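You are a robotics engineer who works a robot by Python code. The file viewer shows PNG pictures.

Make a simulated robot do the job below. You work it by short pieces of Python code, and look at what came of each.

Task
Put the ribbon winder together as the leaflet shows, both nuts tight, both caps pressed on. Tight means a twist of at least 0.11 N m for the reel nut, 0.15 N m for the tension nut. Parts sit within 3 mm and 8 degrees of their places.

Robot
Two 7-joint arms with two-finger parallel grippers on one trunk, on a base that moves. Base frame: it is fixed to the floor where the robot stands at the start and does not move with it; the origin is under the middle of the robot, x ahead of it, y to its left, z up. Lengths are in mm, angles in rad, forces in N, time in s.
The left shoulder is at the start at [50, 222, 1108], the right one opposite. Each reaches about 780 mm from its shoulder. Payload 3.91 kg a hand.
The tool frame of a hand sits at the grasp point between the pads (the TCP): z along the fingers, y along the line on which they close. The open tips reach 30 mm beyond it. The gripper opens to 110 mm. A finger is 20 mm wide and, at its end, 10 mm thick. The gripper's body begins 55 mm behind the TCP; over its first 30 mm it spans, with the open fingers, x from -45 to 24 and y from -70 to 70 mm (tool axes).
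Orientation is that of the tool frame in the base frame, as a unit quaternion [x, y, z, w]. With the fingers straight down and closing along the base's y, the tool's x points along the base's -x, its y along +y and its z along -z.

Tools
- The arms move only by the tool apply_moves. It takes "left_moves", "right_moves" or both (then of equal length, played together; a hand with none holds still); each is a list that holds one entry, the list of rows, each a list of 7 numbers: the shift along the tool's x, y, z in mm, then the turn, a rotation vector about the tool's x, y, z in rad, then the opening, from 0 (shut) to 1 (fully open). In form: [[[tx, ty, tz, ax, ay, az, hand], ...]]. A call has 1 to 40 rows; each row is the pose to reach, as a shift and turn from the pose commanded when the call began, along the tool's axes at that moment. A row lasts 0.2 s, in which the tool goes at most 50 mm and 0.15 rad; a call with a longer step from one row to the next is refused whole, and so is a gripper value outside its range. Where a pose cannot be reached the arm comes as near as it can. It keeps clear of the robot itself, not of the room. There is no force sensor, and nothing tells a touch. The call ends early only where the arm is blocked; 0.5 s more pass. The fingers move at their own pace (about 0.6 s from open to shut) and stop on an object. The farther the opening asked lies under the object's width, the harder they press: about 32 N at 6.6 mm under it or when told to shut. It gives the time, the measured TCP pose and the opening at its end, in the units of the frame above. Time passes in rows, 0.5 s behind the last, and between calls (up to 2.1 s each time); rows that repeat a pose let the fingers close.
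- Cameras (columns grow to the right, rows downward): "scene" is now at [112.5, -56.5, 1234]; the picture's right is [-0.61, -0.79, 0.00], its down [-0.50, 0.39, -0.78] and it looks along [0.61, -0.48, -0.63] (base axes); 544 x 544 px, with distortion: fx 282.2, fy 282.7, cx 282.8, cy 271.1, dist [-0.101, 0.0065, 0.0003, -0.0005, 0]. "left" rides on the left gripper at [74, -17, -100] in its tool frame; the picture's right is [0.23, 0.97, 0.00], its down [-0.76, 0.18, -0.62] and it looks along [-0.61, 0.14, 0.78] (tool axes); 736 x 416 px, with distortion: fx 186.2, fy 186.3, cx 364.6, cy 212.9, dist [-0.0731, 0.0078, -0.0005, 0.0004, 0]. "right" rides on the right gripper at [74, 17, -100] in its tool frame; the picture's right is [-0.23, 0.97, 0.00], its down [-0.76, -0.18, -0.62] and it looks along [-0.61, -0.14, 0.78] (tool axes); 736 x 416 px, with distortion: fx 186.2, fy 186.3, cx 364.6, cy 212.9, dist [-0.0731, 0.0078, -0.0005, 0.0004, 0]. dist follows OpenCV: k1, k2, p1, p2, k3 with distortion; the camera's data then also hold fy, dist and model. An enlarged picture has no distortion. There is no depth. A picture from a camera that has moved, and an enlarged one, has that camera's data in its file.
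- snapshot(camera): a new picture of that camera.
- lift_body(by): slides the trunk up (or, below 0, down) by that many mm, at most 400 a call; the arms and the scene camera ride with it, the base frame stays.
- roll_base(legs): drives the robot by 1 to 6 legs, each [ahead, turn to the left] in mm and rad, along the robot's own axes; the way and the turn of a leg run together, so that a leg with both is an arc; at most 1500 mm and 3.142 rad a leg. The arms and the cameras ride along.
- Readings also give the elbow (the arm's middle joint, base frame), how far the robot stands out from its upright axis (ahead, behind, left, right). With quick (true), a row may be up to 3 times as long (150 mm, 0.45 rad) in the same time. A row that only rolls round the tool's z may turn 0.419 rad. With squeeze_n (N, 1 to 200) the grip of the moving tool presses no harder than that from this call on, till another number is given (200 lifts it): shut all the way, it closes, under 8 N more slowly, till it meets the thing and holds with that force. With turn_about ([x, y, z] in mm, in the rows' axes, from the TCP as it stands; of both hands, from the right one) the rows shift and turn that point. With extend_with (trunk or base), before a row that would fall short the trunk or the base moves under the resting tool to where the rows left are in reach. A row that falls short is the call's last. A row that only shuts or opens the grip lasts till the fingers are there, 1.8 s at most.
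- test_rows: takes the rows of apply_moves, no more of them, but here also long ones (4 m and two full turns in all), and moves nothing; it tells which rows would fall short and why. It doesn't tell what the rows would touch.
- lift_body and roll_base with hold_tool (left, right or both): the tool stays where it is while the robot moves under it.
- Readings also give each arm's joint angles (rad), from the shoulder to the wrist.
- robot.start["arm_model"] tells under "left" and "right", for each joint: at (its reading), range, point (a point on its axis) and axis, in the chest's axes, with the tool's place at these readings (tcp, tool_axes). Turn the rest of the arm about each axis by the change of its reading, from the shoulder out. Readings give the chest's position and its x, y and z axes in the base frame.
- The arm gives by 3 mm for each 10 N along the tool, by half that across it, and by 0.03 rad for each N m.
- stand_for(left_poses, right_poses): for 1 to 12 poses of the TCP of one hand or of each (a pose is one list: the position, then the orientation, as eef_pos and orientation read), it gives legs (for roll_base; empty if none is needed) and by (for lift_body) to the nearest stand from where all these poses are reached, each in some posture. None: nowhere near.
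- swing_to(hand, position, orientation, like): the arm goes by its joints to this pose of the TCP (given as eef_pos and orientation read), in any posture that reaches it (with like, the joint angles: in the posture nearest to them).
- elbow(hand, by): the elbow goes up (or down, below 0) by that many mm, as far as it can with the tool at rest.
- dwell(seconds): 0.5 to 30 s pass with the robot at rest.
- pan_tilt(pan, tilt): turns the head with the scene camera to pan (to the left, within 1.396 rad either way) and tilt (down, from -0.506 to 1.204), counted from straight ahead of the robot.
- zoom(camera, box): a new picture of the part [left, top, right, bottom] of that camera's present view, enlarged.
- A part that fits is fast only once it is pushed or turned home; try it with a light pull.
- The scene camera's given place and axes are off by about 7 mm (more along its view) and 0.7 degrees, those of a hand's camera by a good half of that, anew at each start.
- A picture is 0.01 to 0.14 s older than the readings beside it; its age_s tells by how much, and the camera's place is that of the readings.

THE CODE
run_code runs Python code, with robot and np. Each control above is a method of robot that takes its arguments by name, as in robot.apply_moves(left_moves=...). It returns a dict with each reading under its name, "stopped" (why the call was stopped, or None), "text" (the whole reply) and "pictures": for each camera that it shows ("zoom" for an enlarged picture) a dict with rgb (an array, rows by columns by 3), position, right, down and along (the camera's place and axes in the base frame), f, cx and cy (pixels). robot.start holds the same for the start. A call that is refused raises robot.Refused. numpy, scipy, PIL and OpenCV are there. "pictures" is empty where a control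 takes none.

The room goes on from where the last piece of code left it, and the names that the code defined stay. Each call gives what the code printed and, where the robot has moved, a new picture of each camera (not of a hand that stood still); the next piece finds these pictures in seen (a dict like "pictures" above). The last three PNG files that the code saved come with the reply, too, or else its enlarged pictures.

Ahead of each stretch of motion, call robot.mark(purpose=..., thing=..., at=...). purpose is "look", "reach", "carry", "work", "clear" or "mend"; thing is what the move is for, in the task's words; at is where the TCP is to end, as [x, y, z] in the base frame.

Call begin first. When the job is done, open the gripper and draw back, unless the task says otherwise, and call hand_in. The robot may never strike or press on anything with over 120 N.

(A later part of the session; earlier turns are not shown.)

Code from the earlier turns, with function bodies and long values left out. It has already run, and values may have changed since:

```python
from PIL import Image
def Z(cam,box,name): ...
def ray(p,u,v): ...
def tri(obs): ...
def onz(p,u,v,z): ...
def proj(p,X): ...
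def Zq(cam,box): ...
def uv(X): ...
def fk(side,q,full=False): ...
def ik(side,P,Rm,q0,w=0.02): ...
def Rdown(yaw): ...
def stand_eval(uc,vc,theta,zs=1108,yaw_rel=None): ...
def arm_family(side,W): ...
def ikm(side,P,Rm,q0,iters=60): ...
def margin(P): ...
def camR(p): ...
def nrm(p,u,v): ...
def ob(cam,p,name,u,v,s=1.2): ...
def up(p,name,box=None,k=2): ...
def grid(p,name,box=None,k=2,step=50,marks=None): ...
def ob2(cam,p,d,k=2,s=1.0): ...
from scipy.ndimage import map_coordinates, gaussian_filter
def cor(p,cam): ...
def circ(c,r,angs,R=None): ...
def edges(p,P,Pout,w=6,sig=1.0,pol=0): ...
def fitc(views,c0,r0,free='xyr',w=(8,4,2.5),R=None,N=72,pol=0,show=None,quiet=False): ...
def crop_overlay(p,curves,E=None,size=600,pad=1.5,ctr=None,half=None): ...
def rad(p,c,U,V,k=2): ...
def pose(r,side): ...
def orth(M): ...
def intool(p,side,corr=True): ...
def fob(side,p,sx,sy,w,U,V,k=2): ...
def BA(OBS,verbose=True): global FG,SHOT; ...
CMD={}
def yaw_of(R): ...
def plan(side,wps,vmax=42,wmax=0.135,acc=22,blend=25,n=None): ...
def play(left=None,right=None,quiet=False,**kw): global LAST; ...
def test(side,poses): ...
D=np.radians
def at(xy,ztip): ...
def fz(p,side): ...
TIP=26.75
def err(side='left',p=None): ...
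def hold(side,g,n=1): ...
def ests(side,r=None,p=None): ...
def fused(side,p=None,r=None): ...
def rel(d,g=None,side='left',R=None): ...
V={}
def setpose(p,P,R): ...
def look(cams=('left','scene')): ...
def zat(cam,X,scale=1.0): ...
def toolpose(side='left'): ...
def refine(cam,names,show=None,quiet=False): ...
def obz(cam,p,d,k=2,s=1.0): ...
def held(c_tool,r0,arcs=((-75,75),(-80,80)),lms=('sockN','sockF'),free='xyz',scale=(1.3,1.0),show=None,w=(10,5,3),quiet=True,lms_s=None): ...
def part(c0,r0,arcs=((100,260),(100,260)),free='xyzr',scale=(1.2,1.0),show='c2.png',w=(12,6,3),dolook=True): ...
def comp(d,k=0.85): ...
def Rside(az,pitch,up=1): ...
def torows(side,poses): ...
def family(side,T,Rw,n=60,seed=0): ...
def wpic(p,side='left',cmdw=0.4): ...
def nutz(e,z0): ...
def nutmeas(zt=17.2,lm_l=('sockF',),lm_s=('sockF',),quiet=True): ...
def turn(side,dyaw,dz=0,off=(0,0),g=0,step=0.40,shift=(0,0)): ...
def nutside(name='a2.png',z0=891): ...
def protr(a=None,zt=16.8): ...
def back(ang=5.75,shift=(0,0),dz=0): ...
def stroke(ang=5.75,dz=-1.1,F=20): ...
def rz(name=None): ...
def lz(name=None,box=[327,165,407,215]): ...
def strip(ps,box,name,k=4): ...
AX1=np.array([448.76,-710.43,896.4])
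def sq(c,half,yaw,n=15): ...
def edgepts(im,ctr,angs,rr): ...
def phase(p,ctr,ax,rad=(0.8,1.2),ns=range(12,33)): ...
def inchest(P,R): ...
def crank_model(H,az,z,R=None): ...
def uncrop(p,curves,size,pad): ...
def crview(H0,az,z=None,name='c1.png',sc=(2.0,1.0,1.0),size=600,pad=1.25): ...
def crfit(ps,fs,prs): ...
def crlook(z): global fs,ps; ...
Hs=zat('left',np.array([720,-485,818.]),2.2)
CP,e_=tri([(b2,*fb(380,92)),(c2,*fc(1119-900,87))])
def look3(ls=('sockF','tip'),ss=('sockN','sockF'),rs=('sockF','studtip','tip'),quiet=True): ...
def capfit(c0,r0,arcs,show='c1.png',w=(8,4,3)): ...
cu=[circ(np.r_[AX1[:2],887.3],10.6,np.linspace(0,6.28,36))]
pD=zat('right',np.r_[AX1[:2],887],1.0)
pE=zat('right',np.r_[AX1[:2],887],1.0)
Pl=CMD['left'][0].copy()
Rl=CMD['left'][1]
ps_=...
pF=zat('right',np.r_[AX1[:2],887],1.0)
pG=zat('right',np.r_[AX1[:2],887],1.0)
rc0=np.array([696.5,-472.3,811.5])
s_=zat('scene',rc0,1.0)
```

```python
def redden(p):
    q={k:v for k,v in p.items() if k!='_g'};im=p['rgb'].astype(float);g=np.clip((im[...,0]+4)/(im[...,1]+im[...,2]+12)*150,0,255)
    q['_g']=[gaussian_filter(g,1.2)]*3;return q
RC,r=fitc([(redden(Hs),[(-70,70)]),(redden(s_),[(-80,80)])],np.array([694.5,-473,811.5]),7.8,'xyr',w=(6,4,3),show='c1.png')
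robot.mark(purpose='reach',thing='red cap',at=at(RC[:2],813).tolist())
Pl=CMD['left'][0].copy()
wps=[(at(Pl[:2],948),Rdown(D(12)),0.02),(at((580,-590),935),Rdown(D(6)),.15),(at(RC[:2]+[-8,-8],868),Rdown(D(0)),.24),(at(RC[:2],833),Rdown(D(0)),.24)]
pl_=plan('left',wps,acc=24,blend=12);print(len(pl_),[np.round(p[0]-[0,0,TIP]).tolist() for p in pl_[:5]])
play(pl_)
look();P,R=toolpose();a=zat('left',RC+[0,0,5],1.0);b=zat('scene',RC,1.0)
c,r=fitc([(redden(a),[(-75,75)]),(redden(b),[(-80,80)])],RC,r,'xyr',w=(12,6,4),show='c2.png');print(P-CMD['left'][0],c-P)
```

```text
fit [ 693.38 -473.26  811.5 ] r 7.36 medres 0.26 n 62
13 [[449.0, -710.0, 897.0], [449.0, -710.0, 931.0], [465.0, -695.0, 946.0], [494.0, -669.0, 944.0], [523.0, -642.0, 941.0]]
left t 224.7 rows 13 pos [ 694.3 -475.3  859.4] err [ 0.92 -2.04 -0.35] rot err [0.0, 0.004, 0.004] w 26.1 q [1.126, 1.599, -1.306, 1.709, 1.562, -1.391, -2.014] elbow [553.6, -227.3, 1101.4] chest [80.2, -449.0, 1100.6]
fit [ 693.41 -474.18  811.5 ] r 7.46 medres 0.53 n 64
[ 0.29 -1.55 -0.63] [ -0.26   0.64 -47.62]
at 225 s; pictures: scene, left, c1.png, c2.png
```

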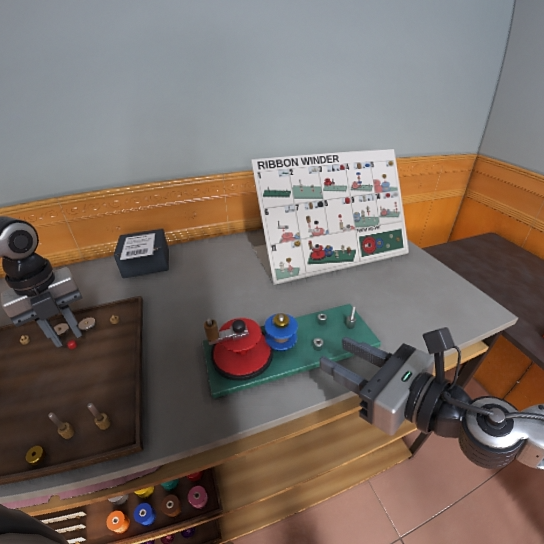

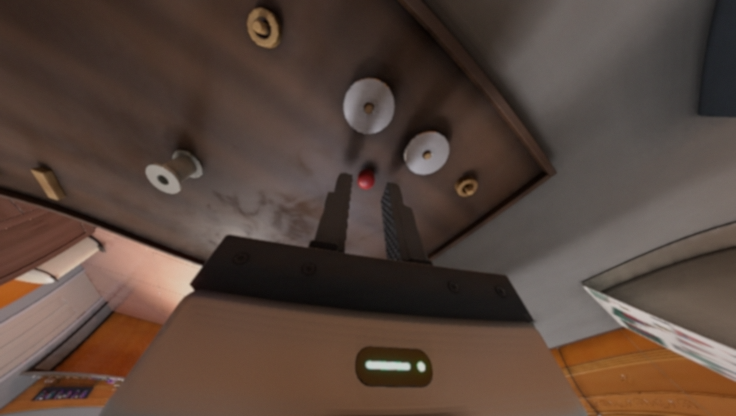

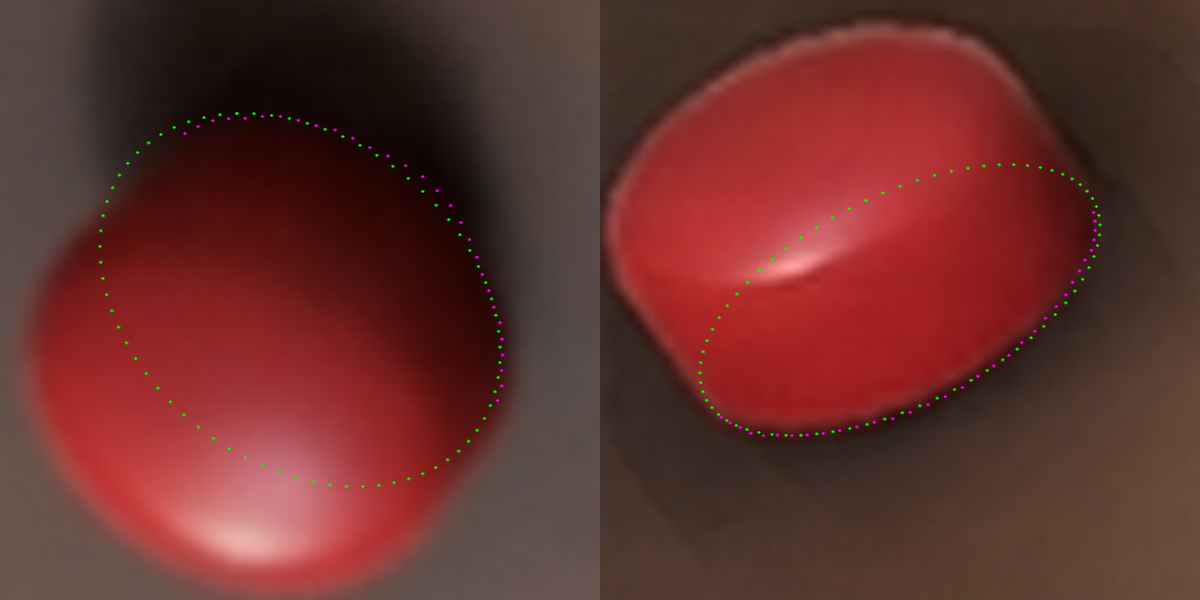

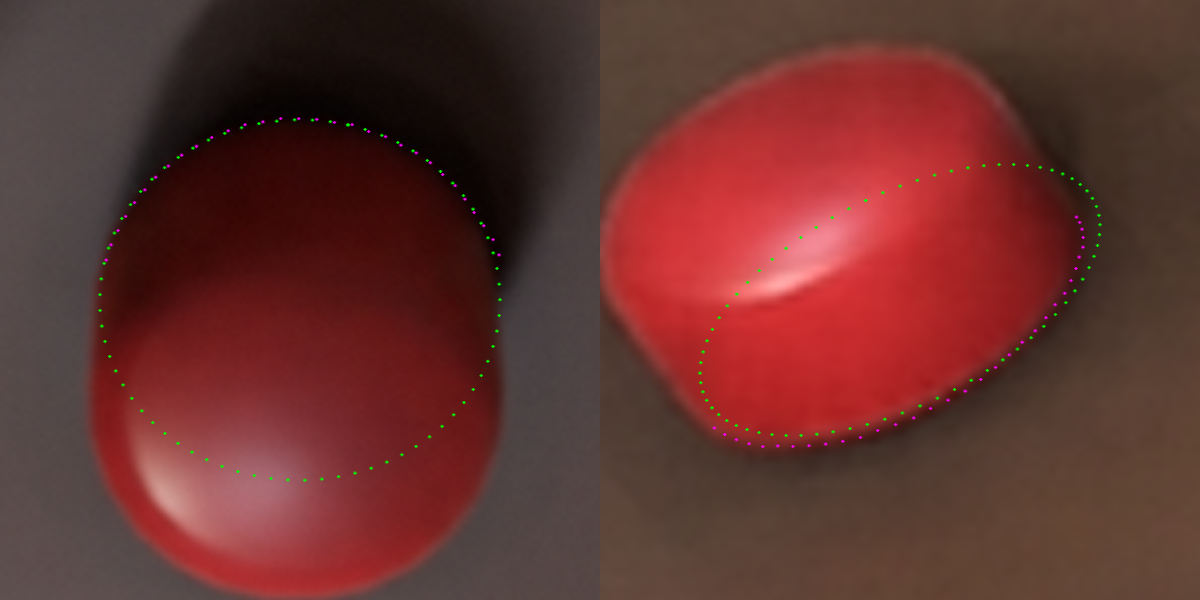

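```python
look(('right',));refine('scene',['sockN','sockF']);refine('right',['sockF','studtip','tip'])
b2,c2=zat('scene',CP-[0,0,5],1.0),zat('right',CP-[0,0,5],1.0)
ht,r=fitc([(b2,[(-100,100)]),(c2,[(-100,100)])],np.r_[CP[:2]+[-1,0.4],915.7],10,'xyzr',w=(10,5,3),show='c2.png')
cu=[circ(CP,1.7,np.linspace(0,6.28,16)),circ(np.r_[ht[:2],CP[2]-1.8],3,np.linspace(0,6.28,20)),circ(ht,r,np.linspace(0,6.28,40))]
Image.fromarray(np.hstack([crop_overlay(p,cu,size=900,pad=1.2) for p in (b2,c2)])).save('c1.png');fb,fc=[uncrop(p,cu,900,1.2) for p in (b2,c2)]
Km=zat('left',np.array([671.7,-314.5,830]),1.3)
```

```text
scene shift [0.01 0.06 0.17] mrad [ 0.21 -0.29 -0.22] res [ 0.06  0.05 -0.07 -0.05]
right shift [-1.86 -0.72  0.72] mrad [-1.75  0.77 -6.26] res [-1.51  0.12  0.25 -0.93  0.05  0.23]
fit [ 464.17 -669.35  915.45] r 9.84 medres 0.54 n 78
at 225 s; pictures: c2.png, c1.png
```

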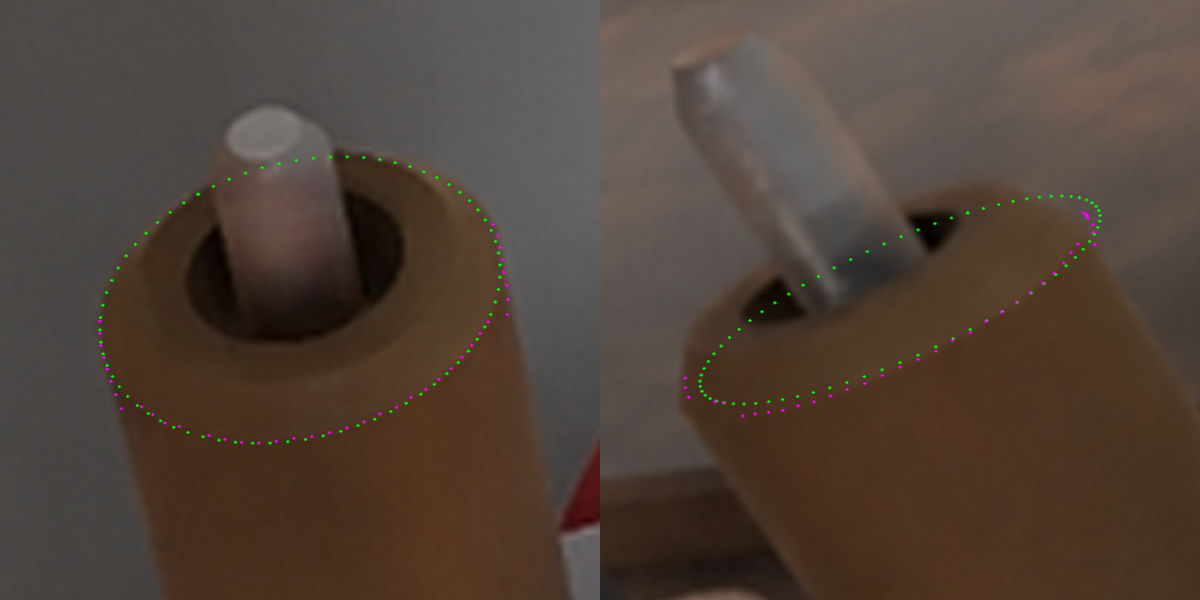

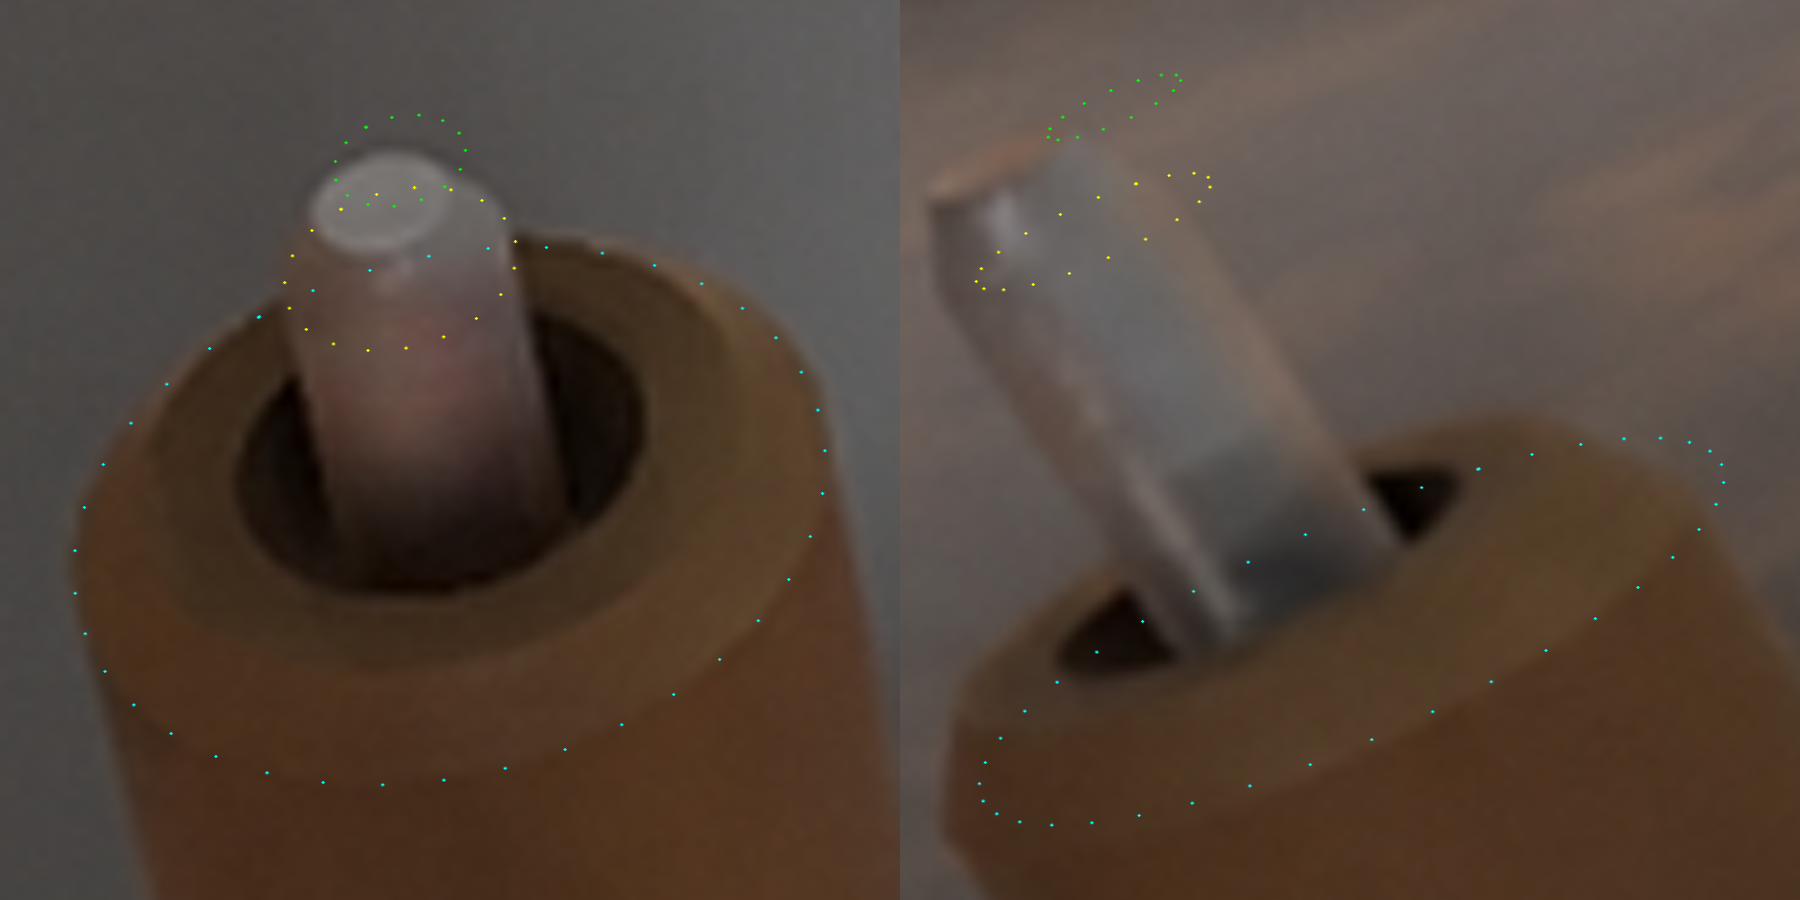

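```python
look(('right',));print(V['right']['position'],pG['position'])
def relook_right():
    look(('right',));V['right']=setpose(V['right'],RGOOD[0],RGOOD[1])
RGOOD=(np.array(pG['position']),camR(pG))
relook_right()
refine('right',['sockF','studtip','tip'],show='c2.png')
c2=zat('right',CP-[0,0,5],1.0)
Image.fromarray(np.hstack([crop_overlay(p,cu,size=900,pad=1.2) for p in (b2,c2)])).save('c1.png');fb,fc=[uncrop(p,cu,900,1.2) for p in (b2,c2)]
```

```text
[ 209.58 -812.64  978.66] [ 208.65 -811.    978.38]
right shift [ 0.77 -0.91 -0.99] mrad [ 0.88 -0.15  0.59] res [-0.08 -0.27  0.04  0.2   0.05 -0.  ]
at 225 s; pictures: c2.png, c1.png
```

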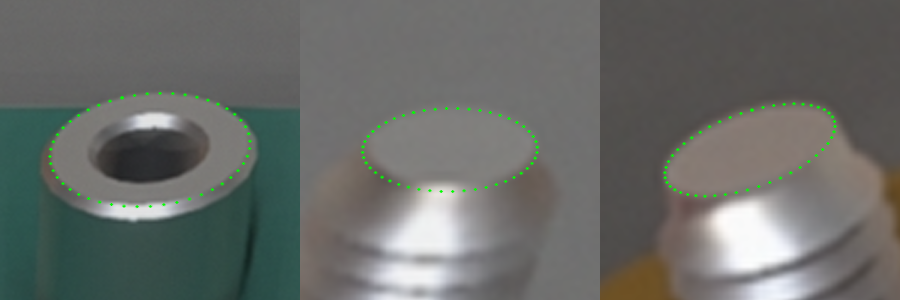

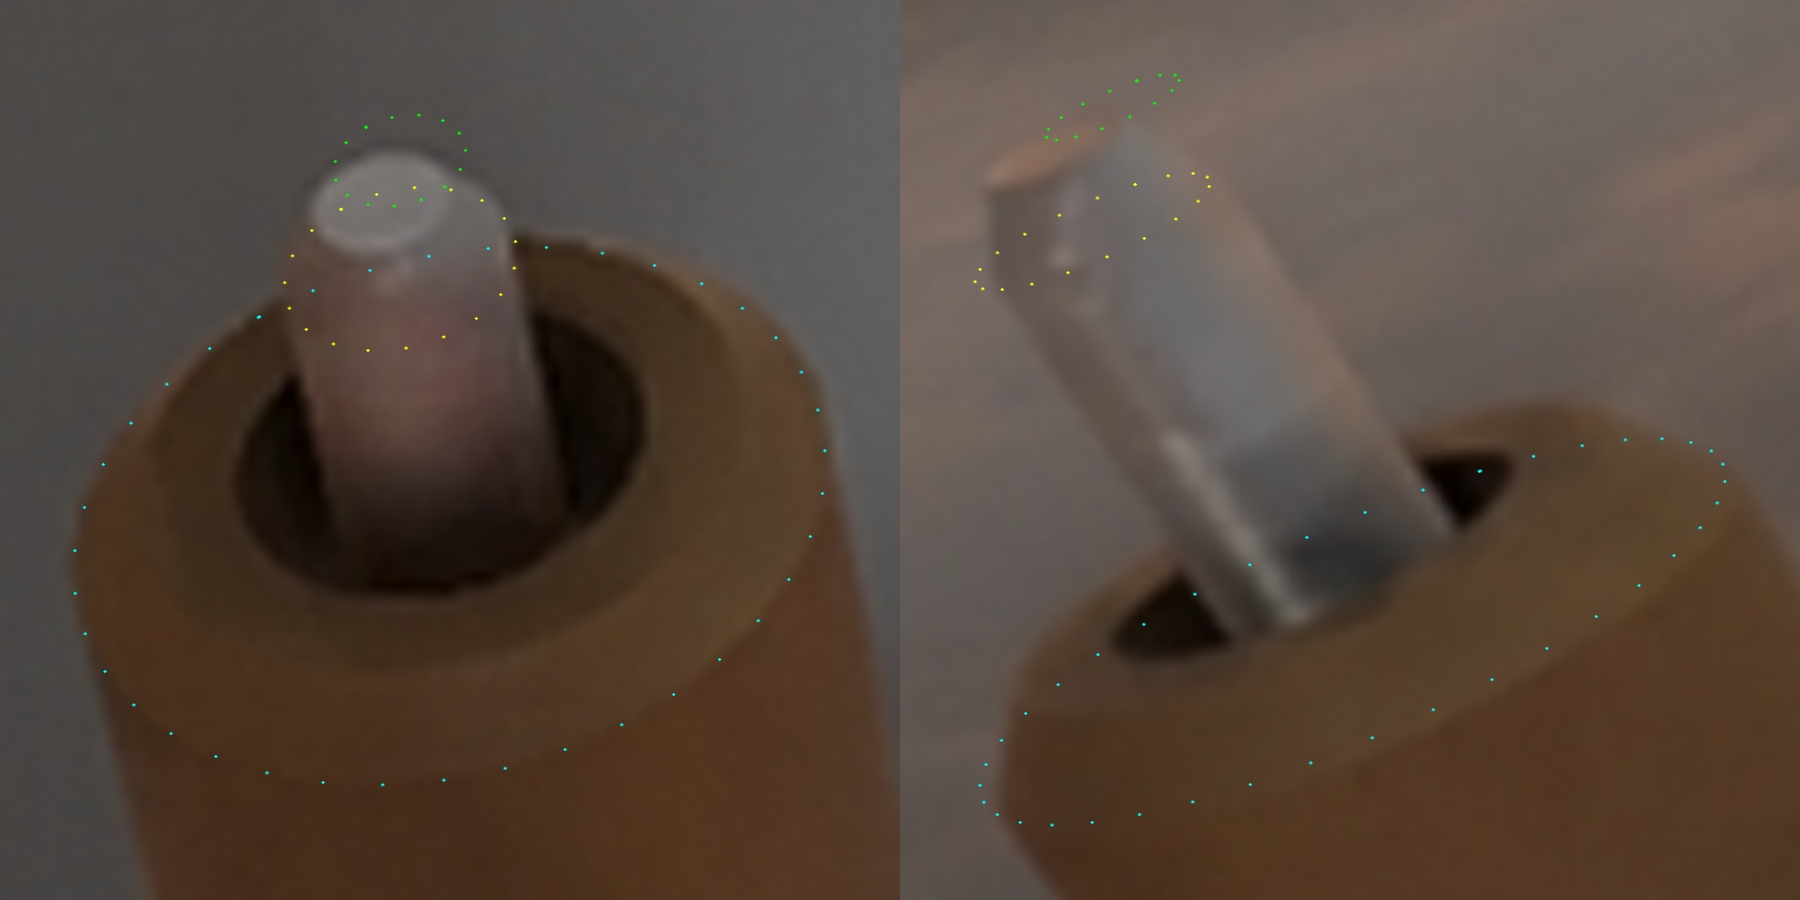

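```python
CP,e_=tri([(b2,*fb(382,203)),(c2,*fc(1058-900,155))]);print(CP,e_)
def look3(ls=('sockF','tip'),ss=('sockN','sockF'),rs=('sockF','studtip','tip'),quiet=True):
    global RGOOD
    look(('left','scene'));relook_right();refine('scene',ss,quiet=quiet);refine('right',rs,quiet=quiet);refine('right',rs,quiet=quiet)
    RGOOD=(V['right']['position'].copy(),camR(V['right']))
    if ls: refine('left',ls,quiet=quiet)
G=at((693.3,-473.6),812.6)
play(plan('left',[(G,CMD['left'][1],.22)],vmax=14))
play(hold('left',0.0),squeeze_n=200)
robot.mark(purpose='carry',thing='red cap',at=at(CP[:2],921).tolist())
wps=[(G+[0,0,40],CMD['left'][1],0),(at((580,-570),935),Rdown(0),0),(at(CP[:2]+[14,10],950),Rdown(0),0),(at(CP[:2],933),Rdown(0),0)]
pl_=plan('left',wps,acc=20,blend=14);print(len(pl_),[np.round(p[0]-[0,0,TIP]).tolist() for p in pl_[-5:]])
play(pl_)
look3(quiet=False)
P,R=toolpose();print(P-CMD['left'][0]);c0=P+R@[0,0,28]
def capfit(c0,r0,arcs,show='c1.png',w=(8,4,3),red=False,free='xyz'):
    ps=[zat(c,c0,1.0) for c in ('left','scene','right')]
    return fitc([(redden(p) if red else p,ar) for p,ar in zip(ps,arcs) if ar is not None],c0,r0,free,w=w,show=show)[0],ps
cb,ps=capfit(c0,7.4,[[(-50,60)],[(-30,80)],[(-80,50)]],red=True,w=(14,6,3));print(cb-CP)
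```

```text
[ 464.87 -669.46  926.1 ] [0.17, 0.17]
left t 225.6 rows 2 pos [ 693.4 -474.3  841.1] err [ 0.1  -0.7   1.75] rot err [0.0, 0.004, 0.004] w 24.0 q [1.094, 1.588, -1.33, 1.698, 1.552, -1.337, -2.011] elbow [555.6, -228.9, 1095.6] chest [80.1, -449.0, 1100.6]
left t 226.2 rows 1 pos [ 693.4 -474.2  841.2] err [ 0.1  -0.6   1.85] rot err [0.0, 0.004, 0.004] w 13.2 q [1.094, 1.588, -1.33, 1.698, 1.552, -1.337, -2.011] elbow [555.6, -228.9, 1095.6] chest [80.1, -448.9, 1100.6]
11 [[552.0, -595.0, 939.0], [521.0, -622.0, 944.0], [490.0, -649.0, 948.0], [471.0, -665.0, 940.0], [465.0, -669.0, 933.0]]
left t 228.8 rows 11 pos [ 464.2 -669.2  962.6] err [-0.67  0.26  2.85] rot err [0.0, 0.004, 0.004] w 13.2 q [1.424, 0.925, -1.225, 2.025, 1.592, -1.812, -1.037] elbow [590.2, -419.3, 1082.2] chest [80.5, -450.3, 1103.4]
scene shift [0.13 0.06 0.1 ] mrad [ 0.13 -0.11 -0.  ] res [-0.    0.01 -0.   -0.01]
right shift [ 0.87 -0.84 -0.94] mrad [ 0.85 -0.06  0.41] res [-0.06 -0.28  0.03  0.18  0.04  0.01]
right shift [-0.04 -0.03 -0.14] mrad [ 0.72 -0.18 -0.01] res [-0.07 -0.27  0.06  0.15  0.01  0.04]
left shift [0.1  0.49 0.43] mrad [-0.17  0.57  0.28] res [ 0.06  0.03 -0.08 -0.03]
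[-0.22 -0.16  2.57]
fit [ 464.77 -669.8   933.03] r 7.4 medres 0.44 n 61
[-0.1  -0.34  6.93]
at 229 s; pictures: scene, left, c1.png
```

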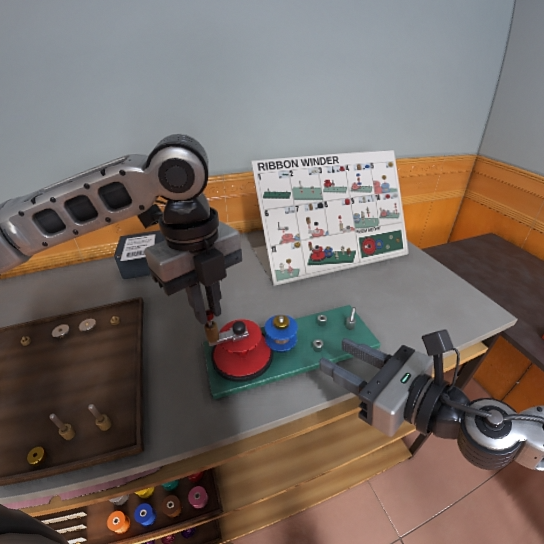

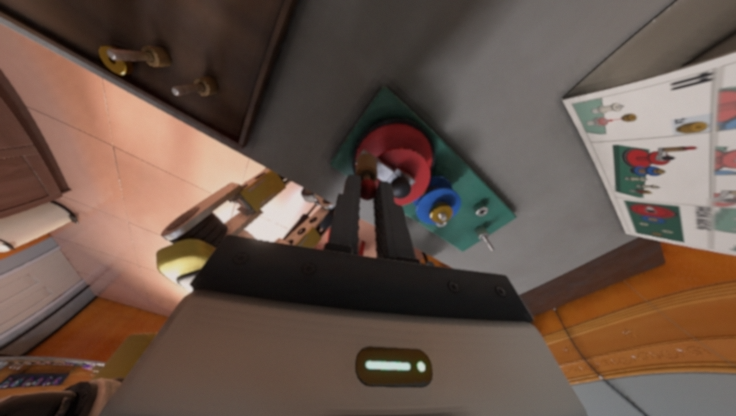

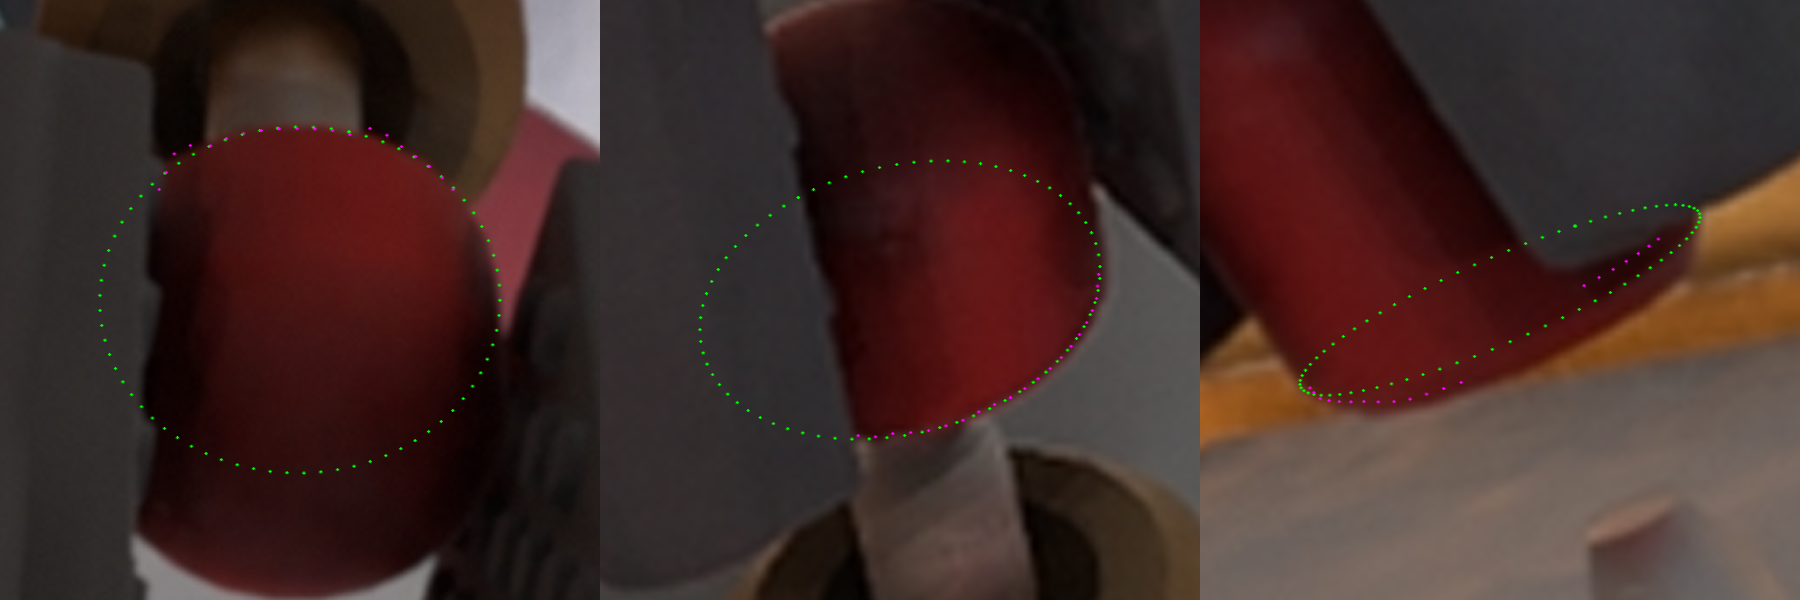

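```python
play([rel((0,0.2,-3)),rel((0,0.2,-7)),rel((0,0.2,-9.5))])
look3();cb,ps=capfit(cb+[0,0,-9.7],7.4,[[(-50,60)],[(-30,80)],[(-100,-70)]],red=True,w=(14,6,3));print(cb-CP)
cu=[circ(np.r_[CP[:2],920],7.4,np.linspace(0,6.28,36)),circ(np.r_[CP[:2],917.5],8,np.linspace(0,6.28,36))]
qA=ps[2];Image.fromarray(crop_overlay(qA,cu,size=900,pad=2)).save('c2.png')
```

```text
left t 229.7 rows 3 pos [ 462.8 -670.5  951.8] err [-2.07 -1.24  1.55] rot err [0.0, 0.004, 0.004] w 13.2 q [1.464, 0.934, -1.283, 2.028, 1.606, -1.777, -1.035] elbow [589.3, -419.1, 1082.6] chest [79.9, -448.8, 1097.0]
fit [ 464.27 -669.57  922.99] r 7.4 medres 0.25 n 48
[-0.6  -0.1  -3.11]
at 230 s; pictures: scene, left, c1.png, c2.png
```

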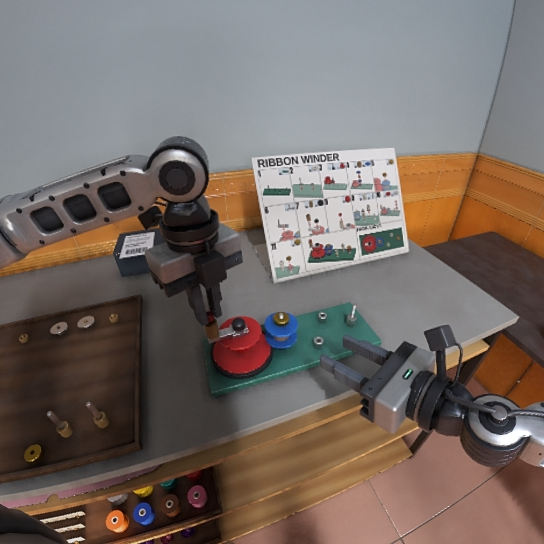

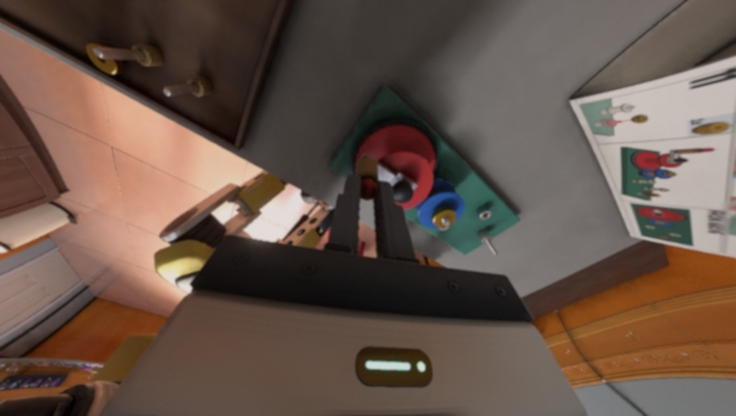

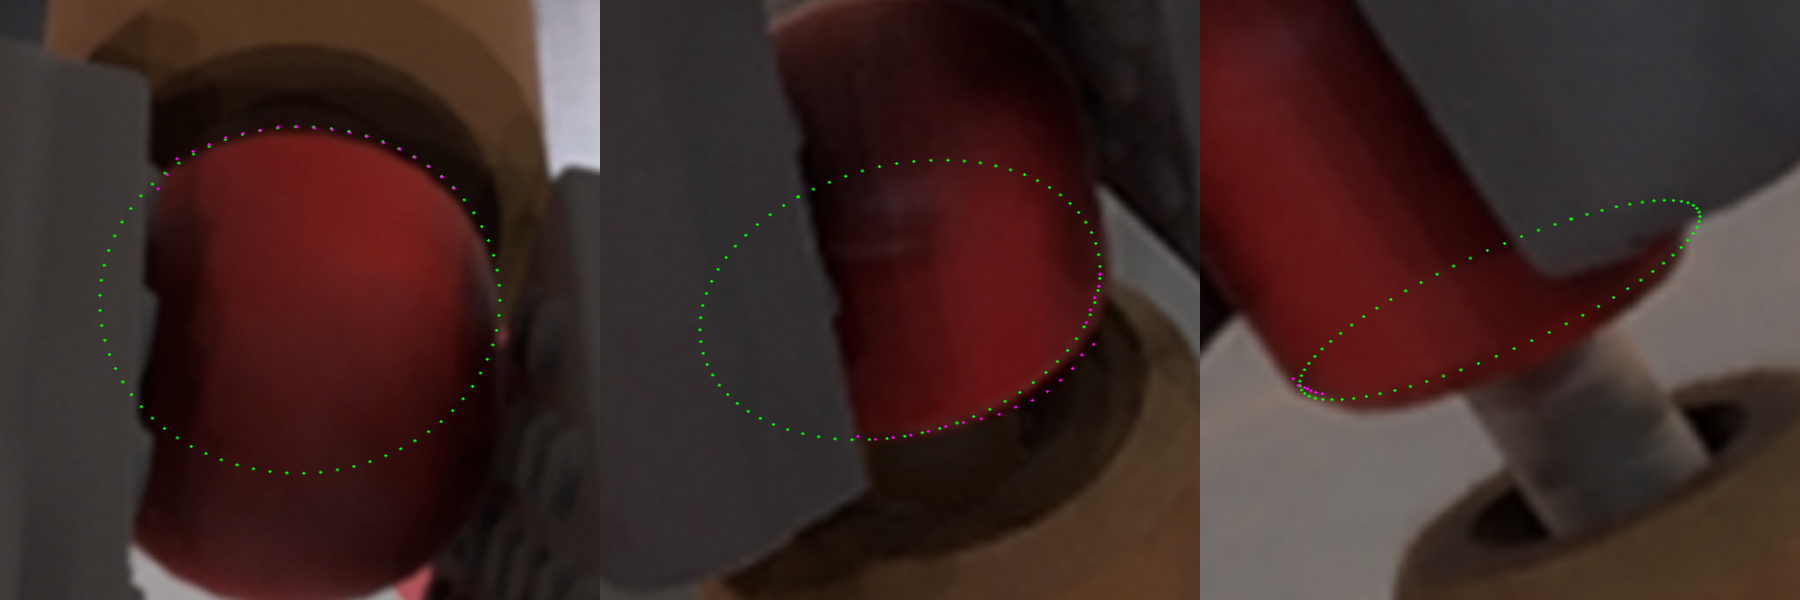

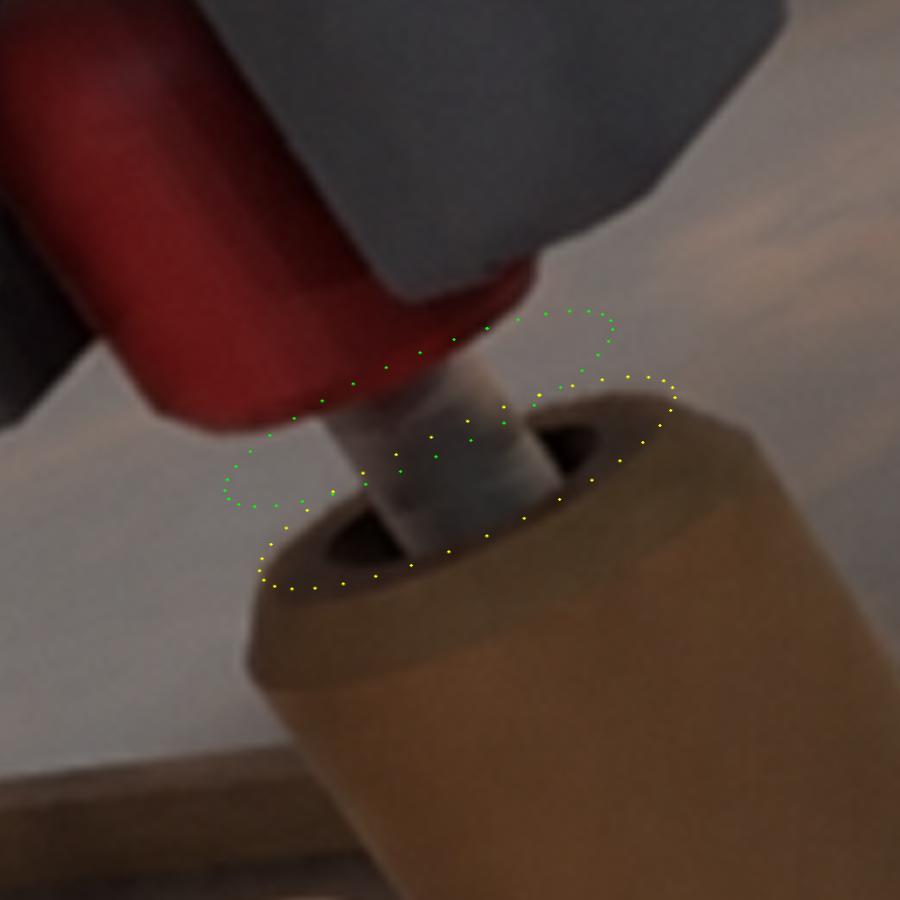

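```python
robot.mark(purpose='work',thing='red cap',at=(CMD['left'][0]-[0,0,6]).tolist())
play([rel((0.3,0.1,-1.5)),rel((0.3,0.1,-3)),rel((0.3,0.1,-4.5)),rel((0.3,0.1,-6))])
def qlook():
    look3(ls=None);return zat('right',np.r_[CP[:2],915],1.0)
qB=qlook();Image.fromarray(np.hstack([crop_overlay(p,cu,size=900,pad=2.5) for p in (qA,qB)])).save('c2.png')
up(zat('right',np.array([456,-690,895.]),1.0),'c1.png')
```

```text
left t 230.8 rows 4 pos [ 464.7 -670.   947.9] err [-0.47 -0.84  3.65] rot err [0.0, 0.004, 0.004] w 13.2 q [1.452, 0.939, -1.288, 2.028, 1.593, -1.766, -1.044] elbow [590.2, -415.7, 1080.6] chest [79.7, -448.6, 1097.1]
at 231 s; pictures: scene, left, c2.png, c1.png
```

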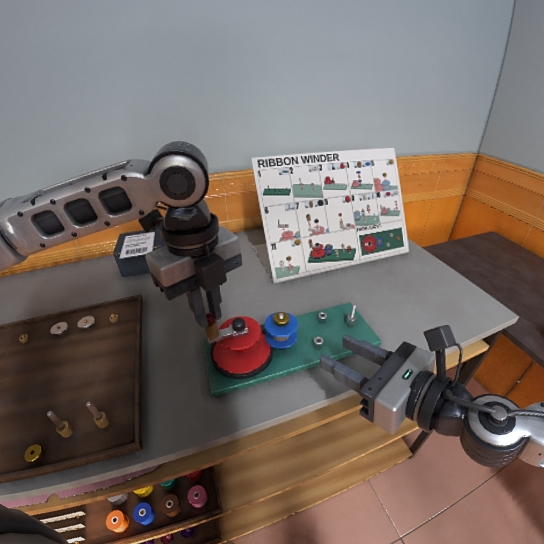

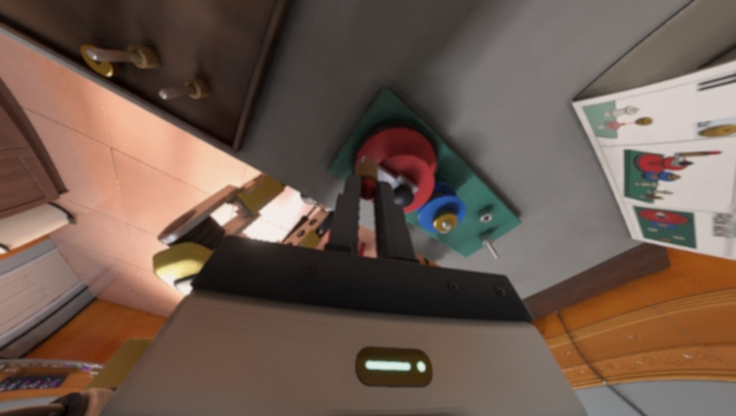

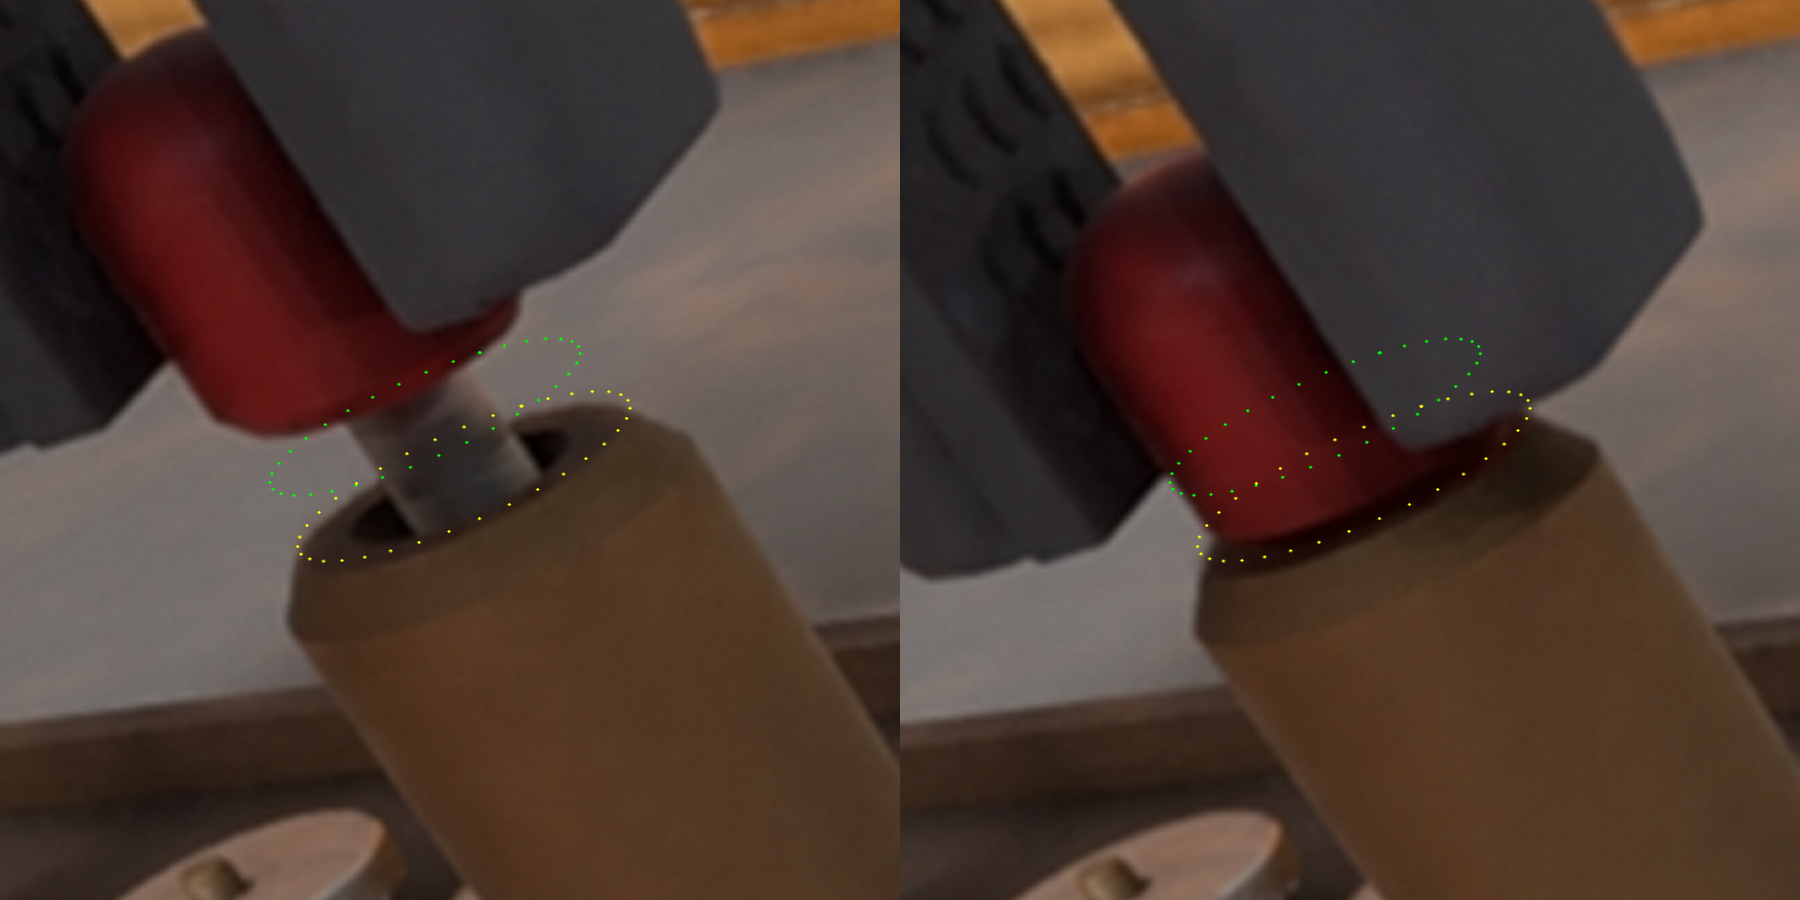

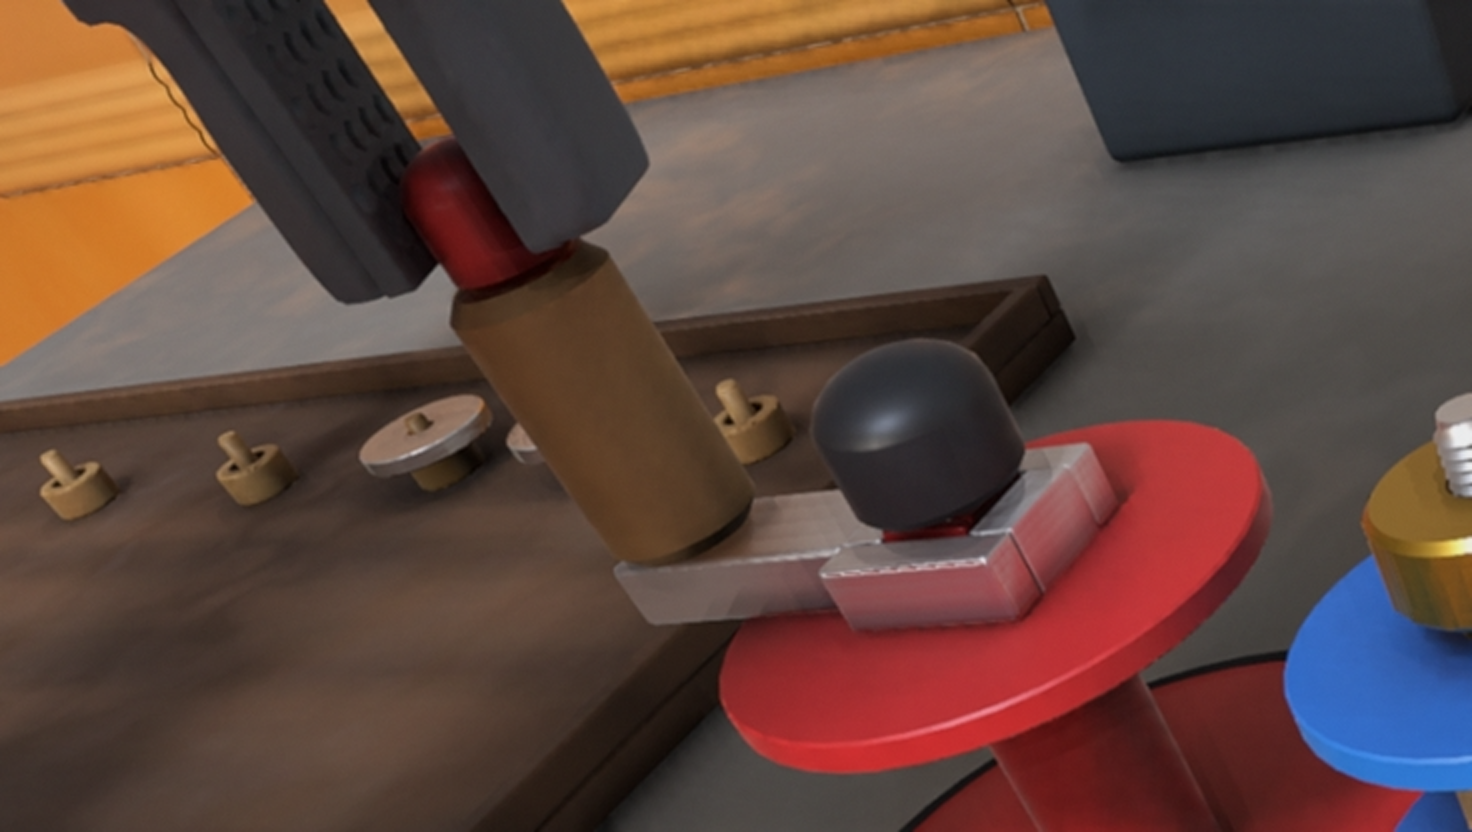

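```python
play([rel((0,0,-2.5)),rel((0,0,-5)),rel((0,0,-7))])
qC=qlook();Image.fromarray(np.hstack([crop_overlay(p,cu,size=900,pad=2.5) for p in (qB,qC)])).save('c2.png')
up(zat('right',np.array([456,-690,895.]),1.0),'c1.png')
```

```text
left t 231.6 rows 3 pos [ 464.9 -670.   947.5] err [-0.27 -0.84 10.25] rot err [-0.006, 0.004, 0.004] w 13.2 q [1.449, 0.941, -1.286, 2.028, 1.588, -1.763, -1.047] elbow [590.2, -414.3, 1080.7] chest [78.9, -447.7, 1094.9]
at 232 s; pictures: scene, c2.png, c1.png
```

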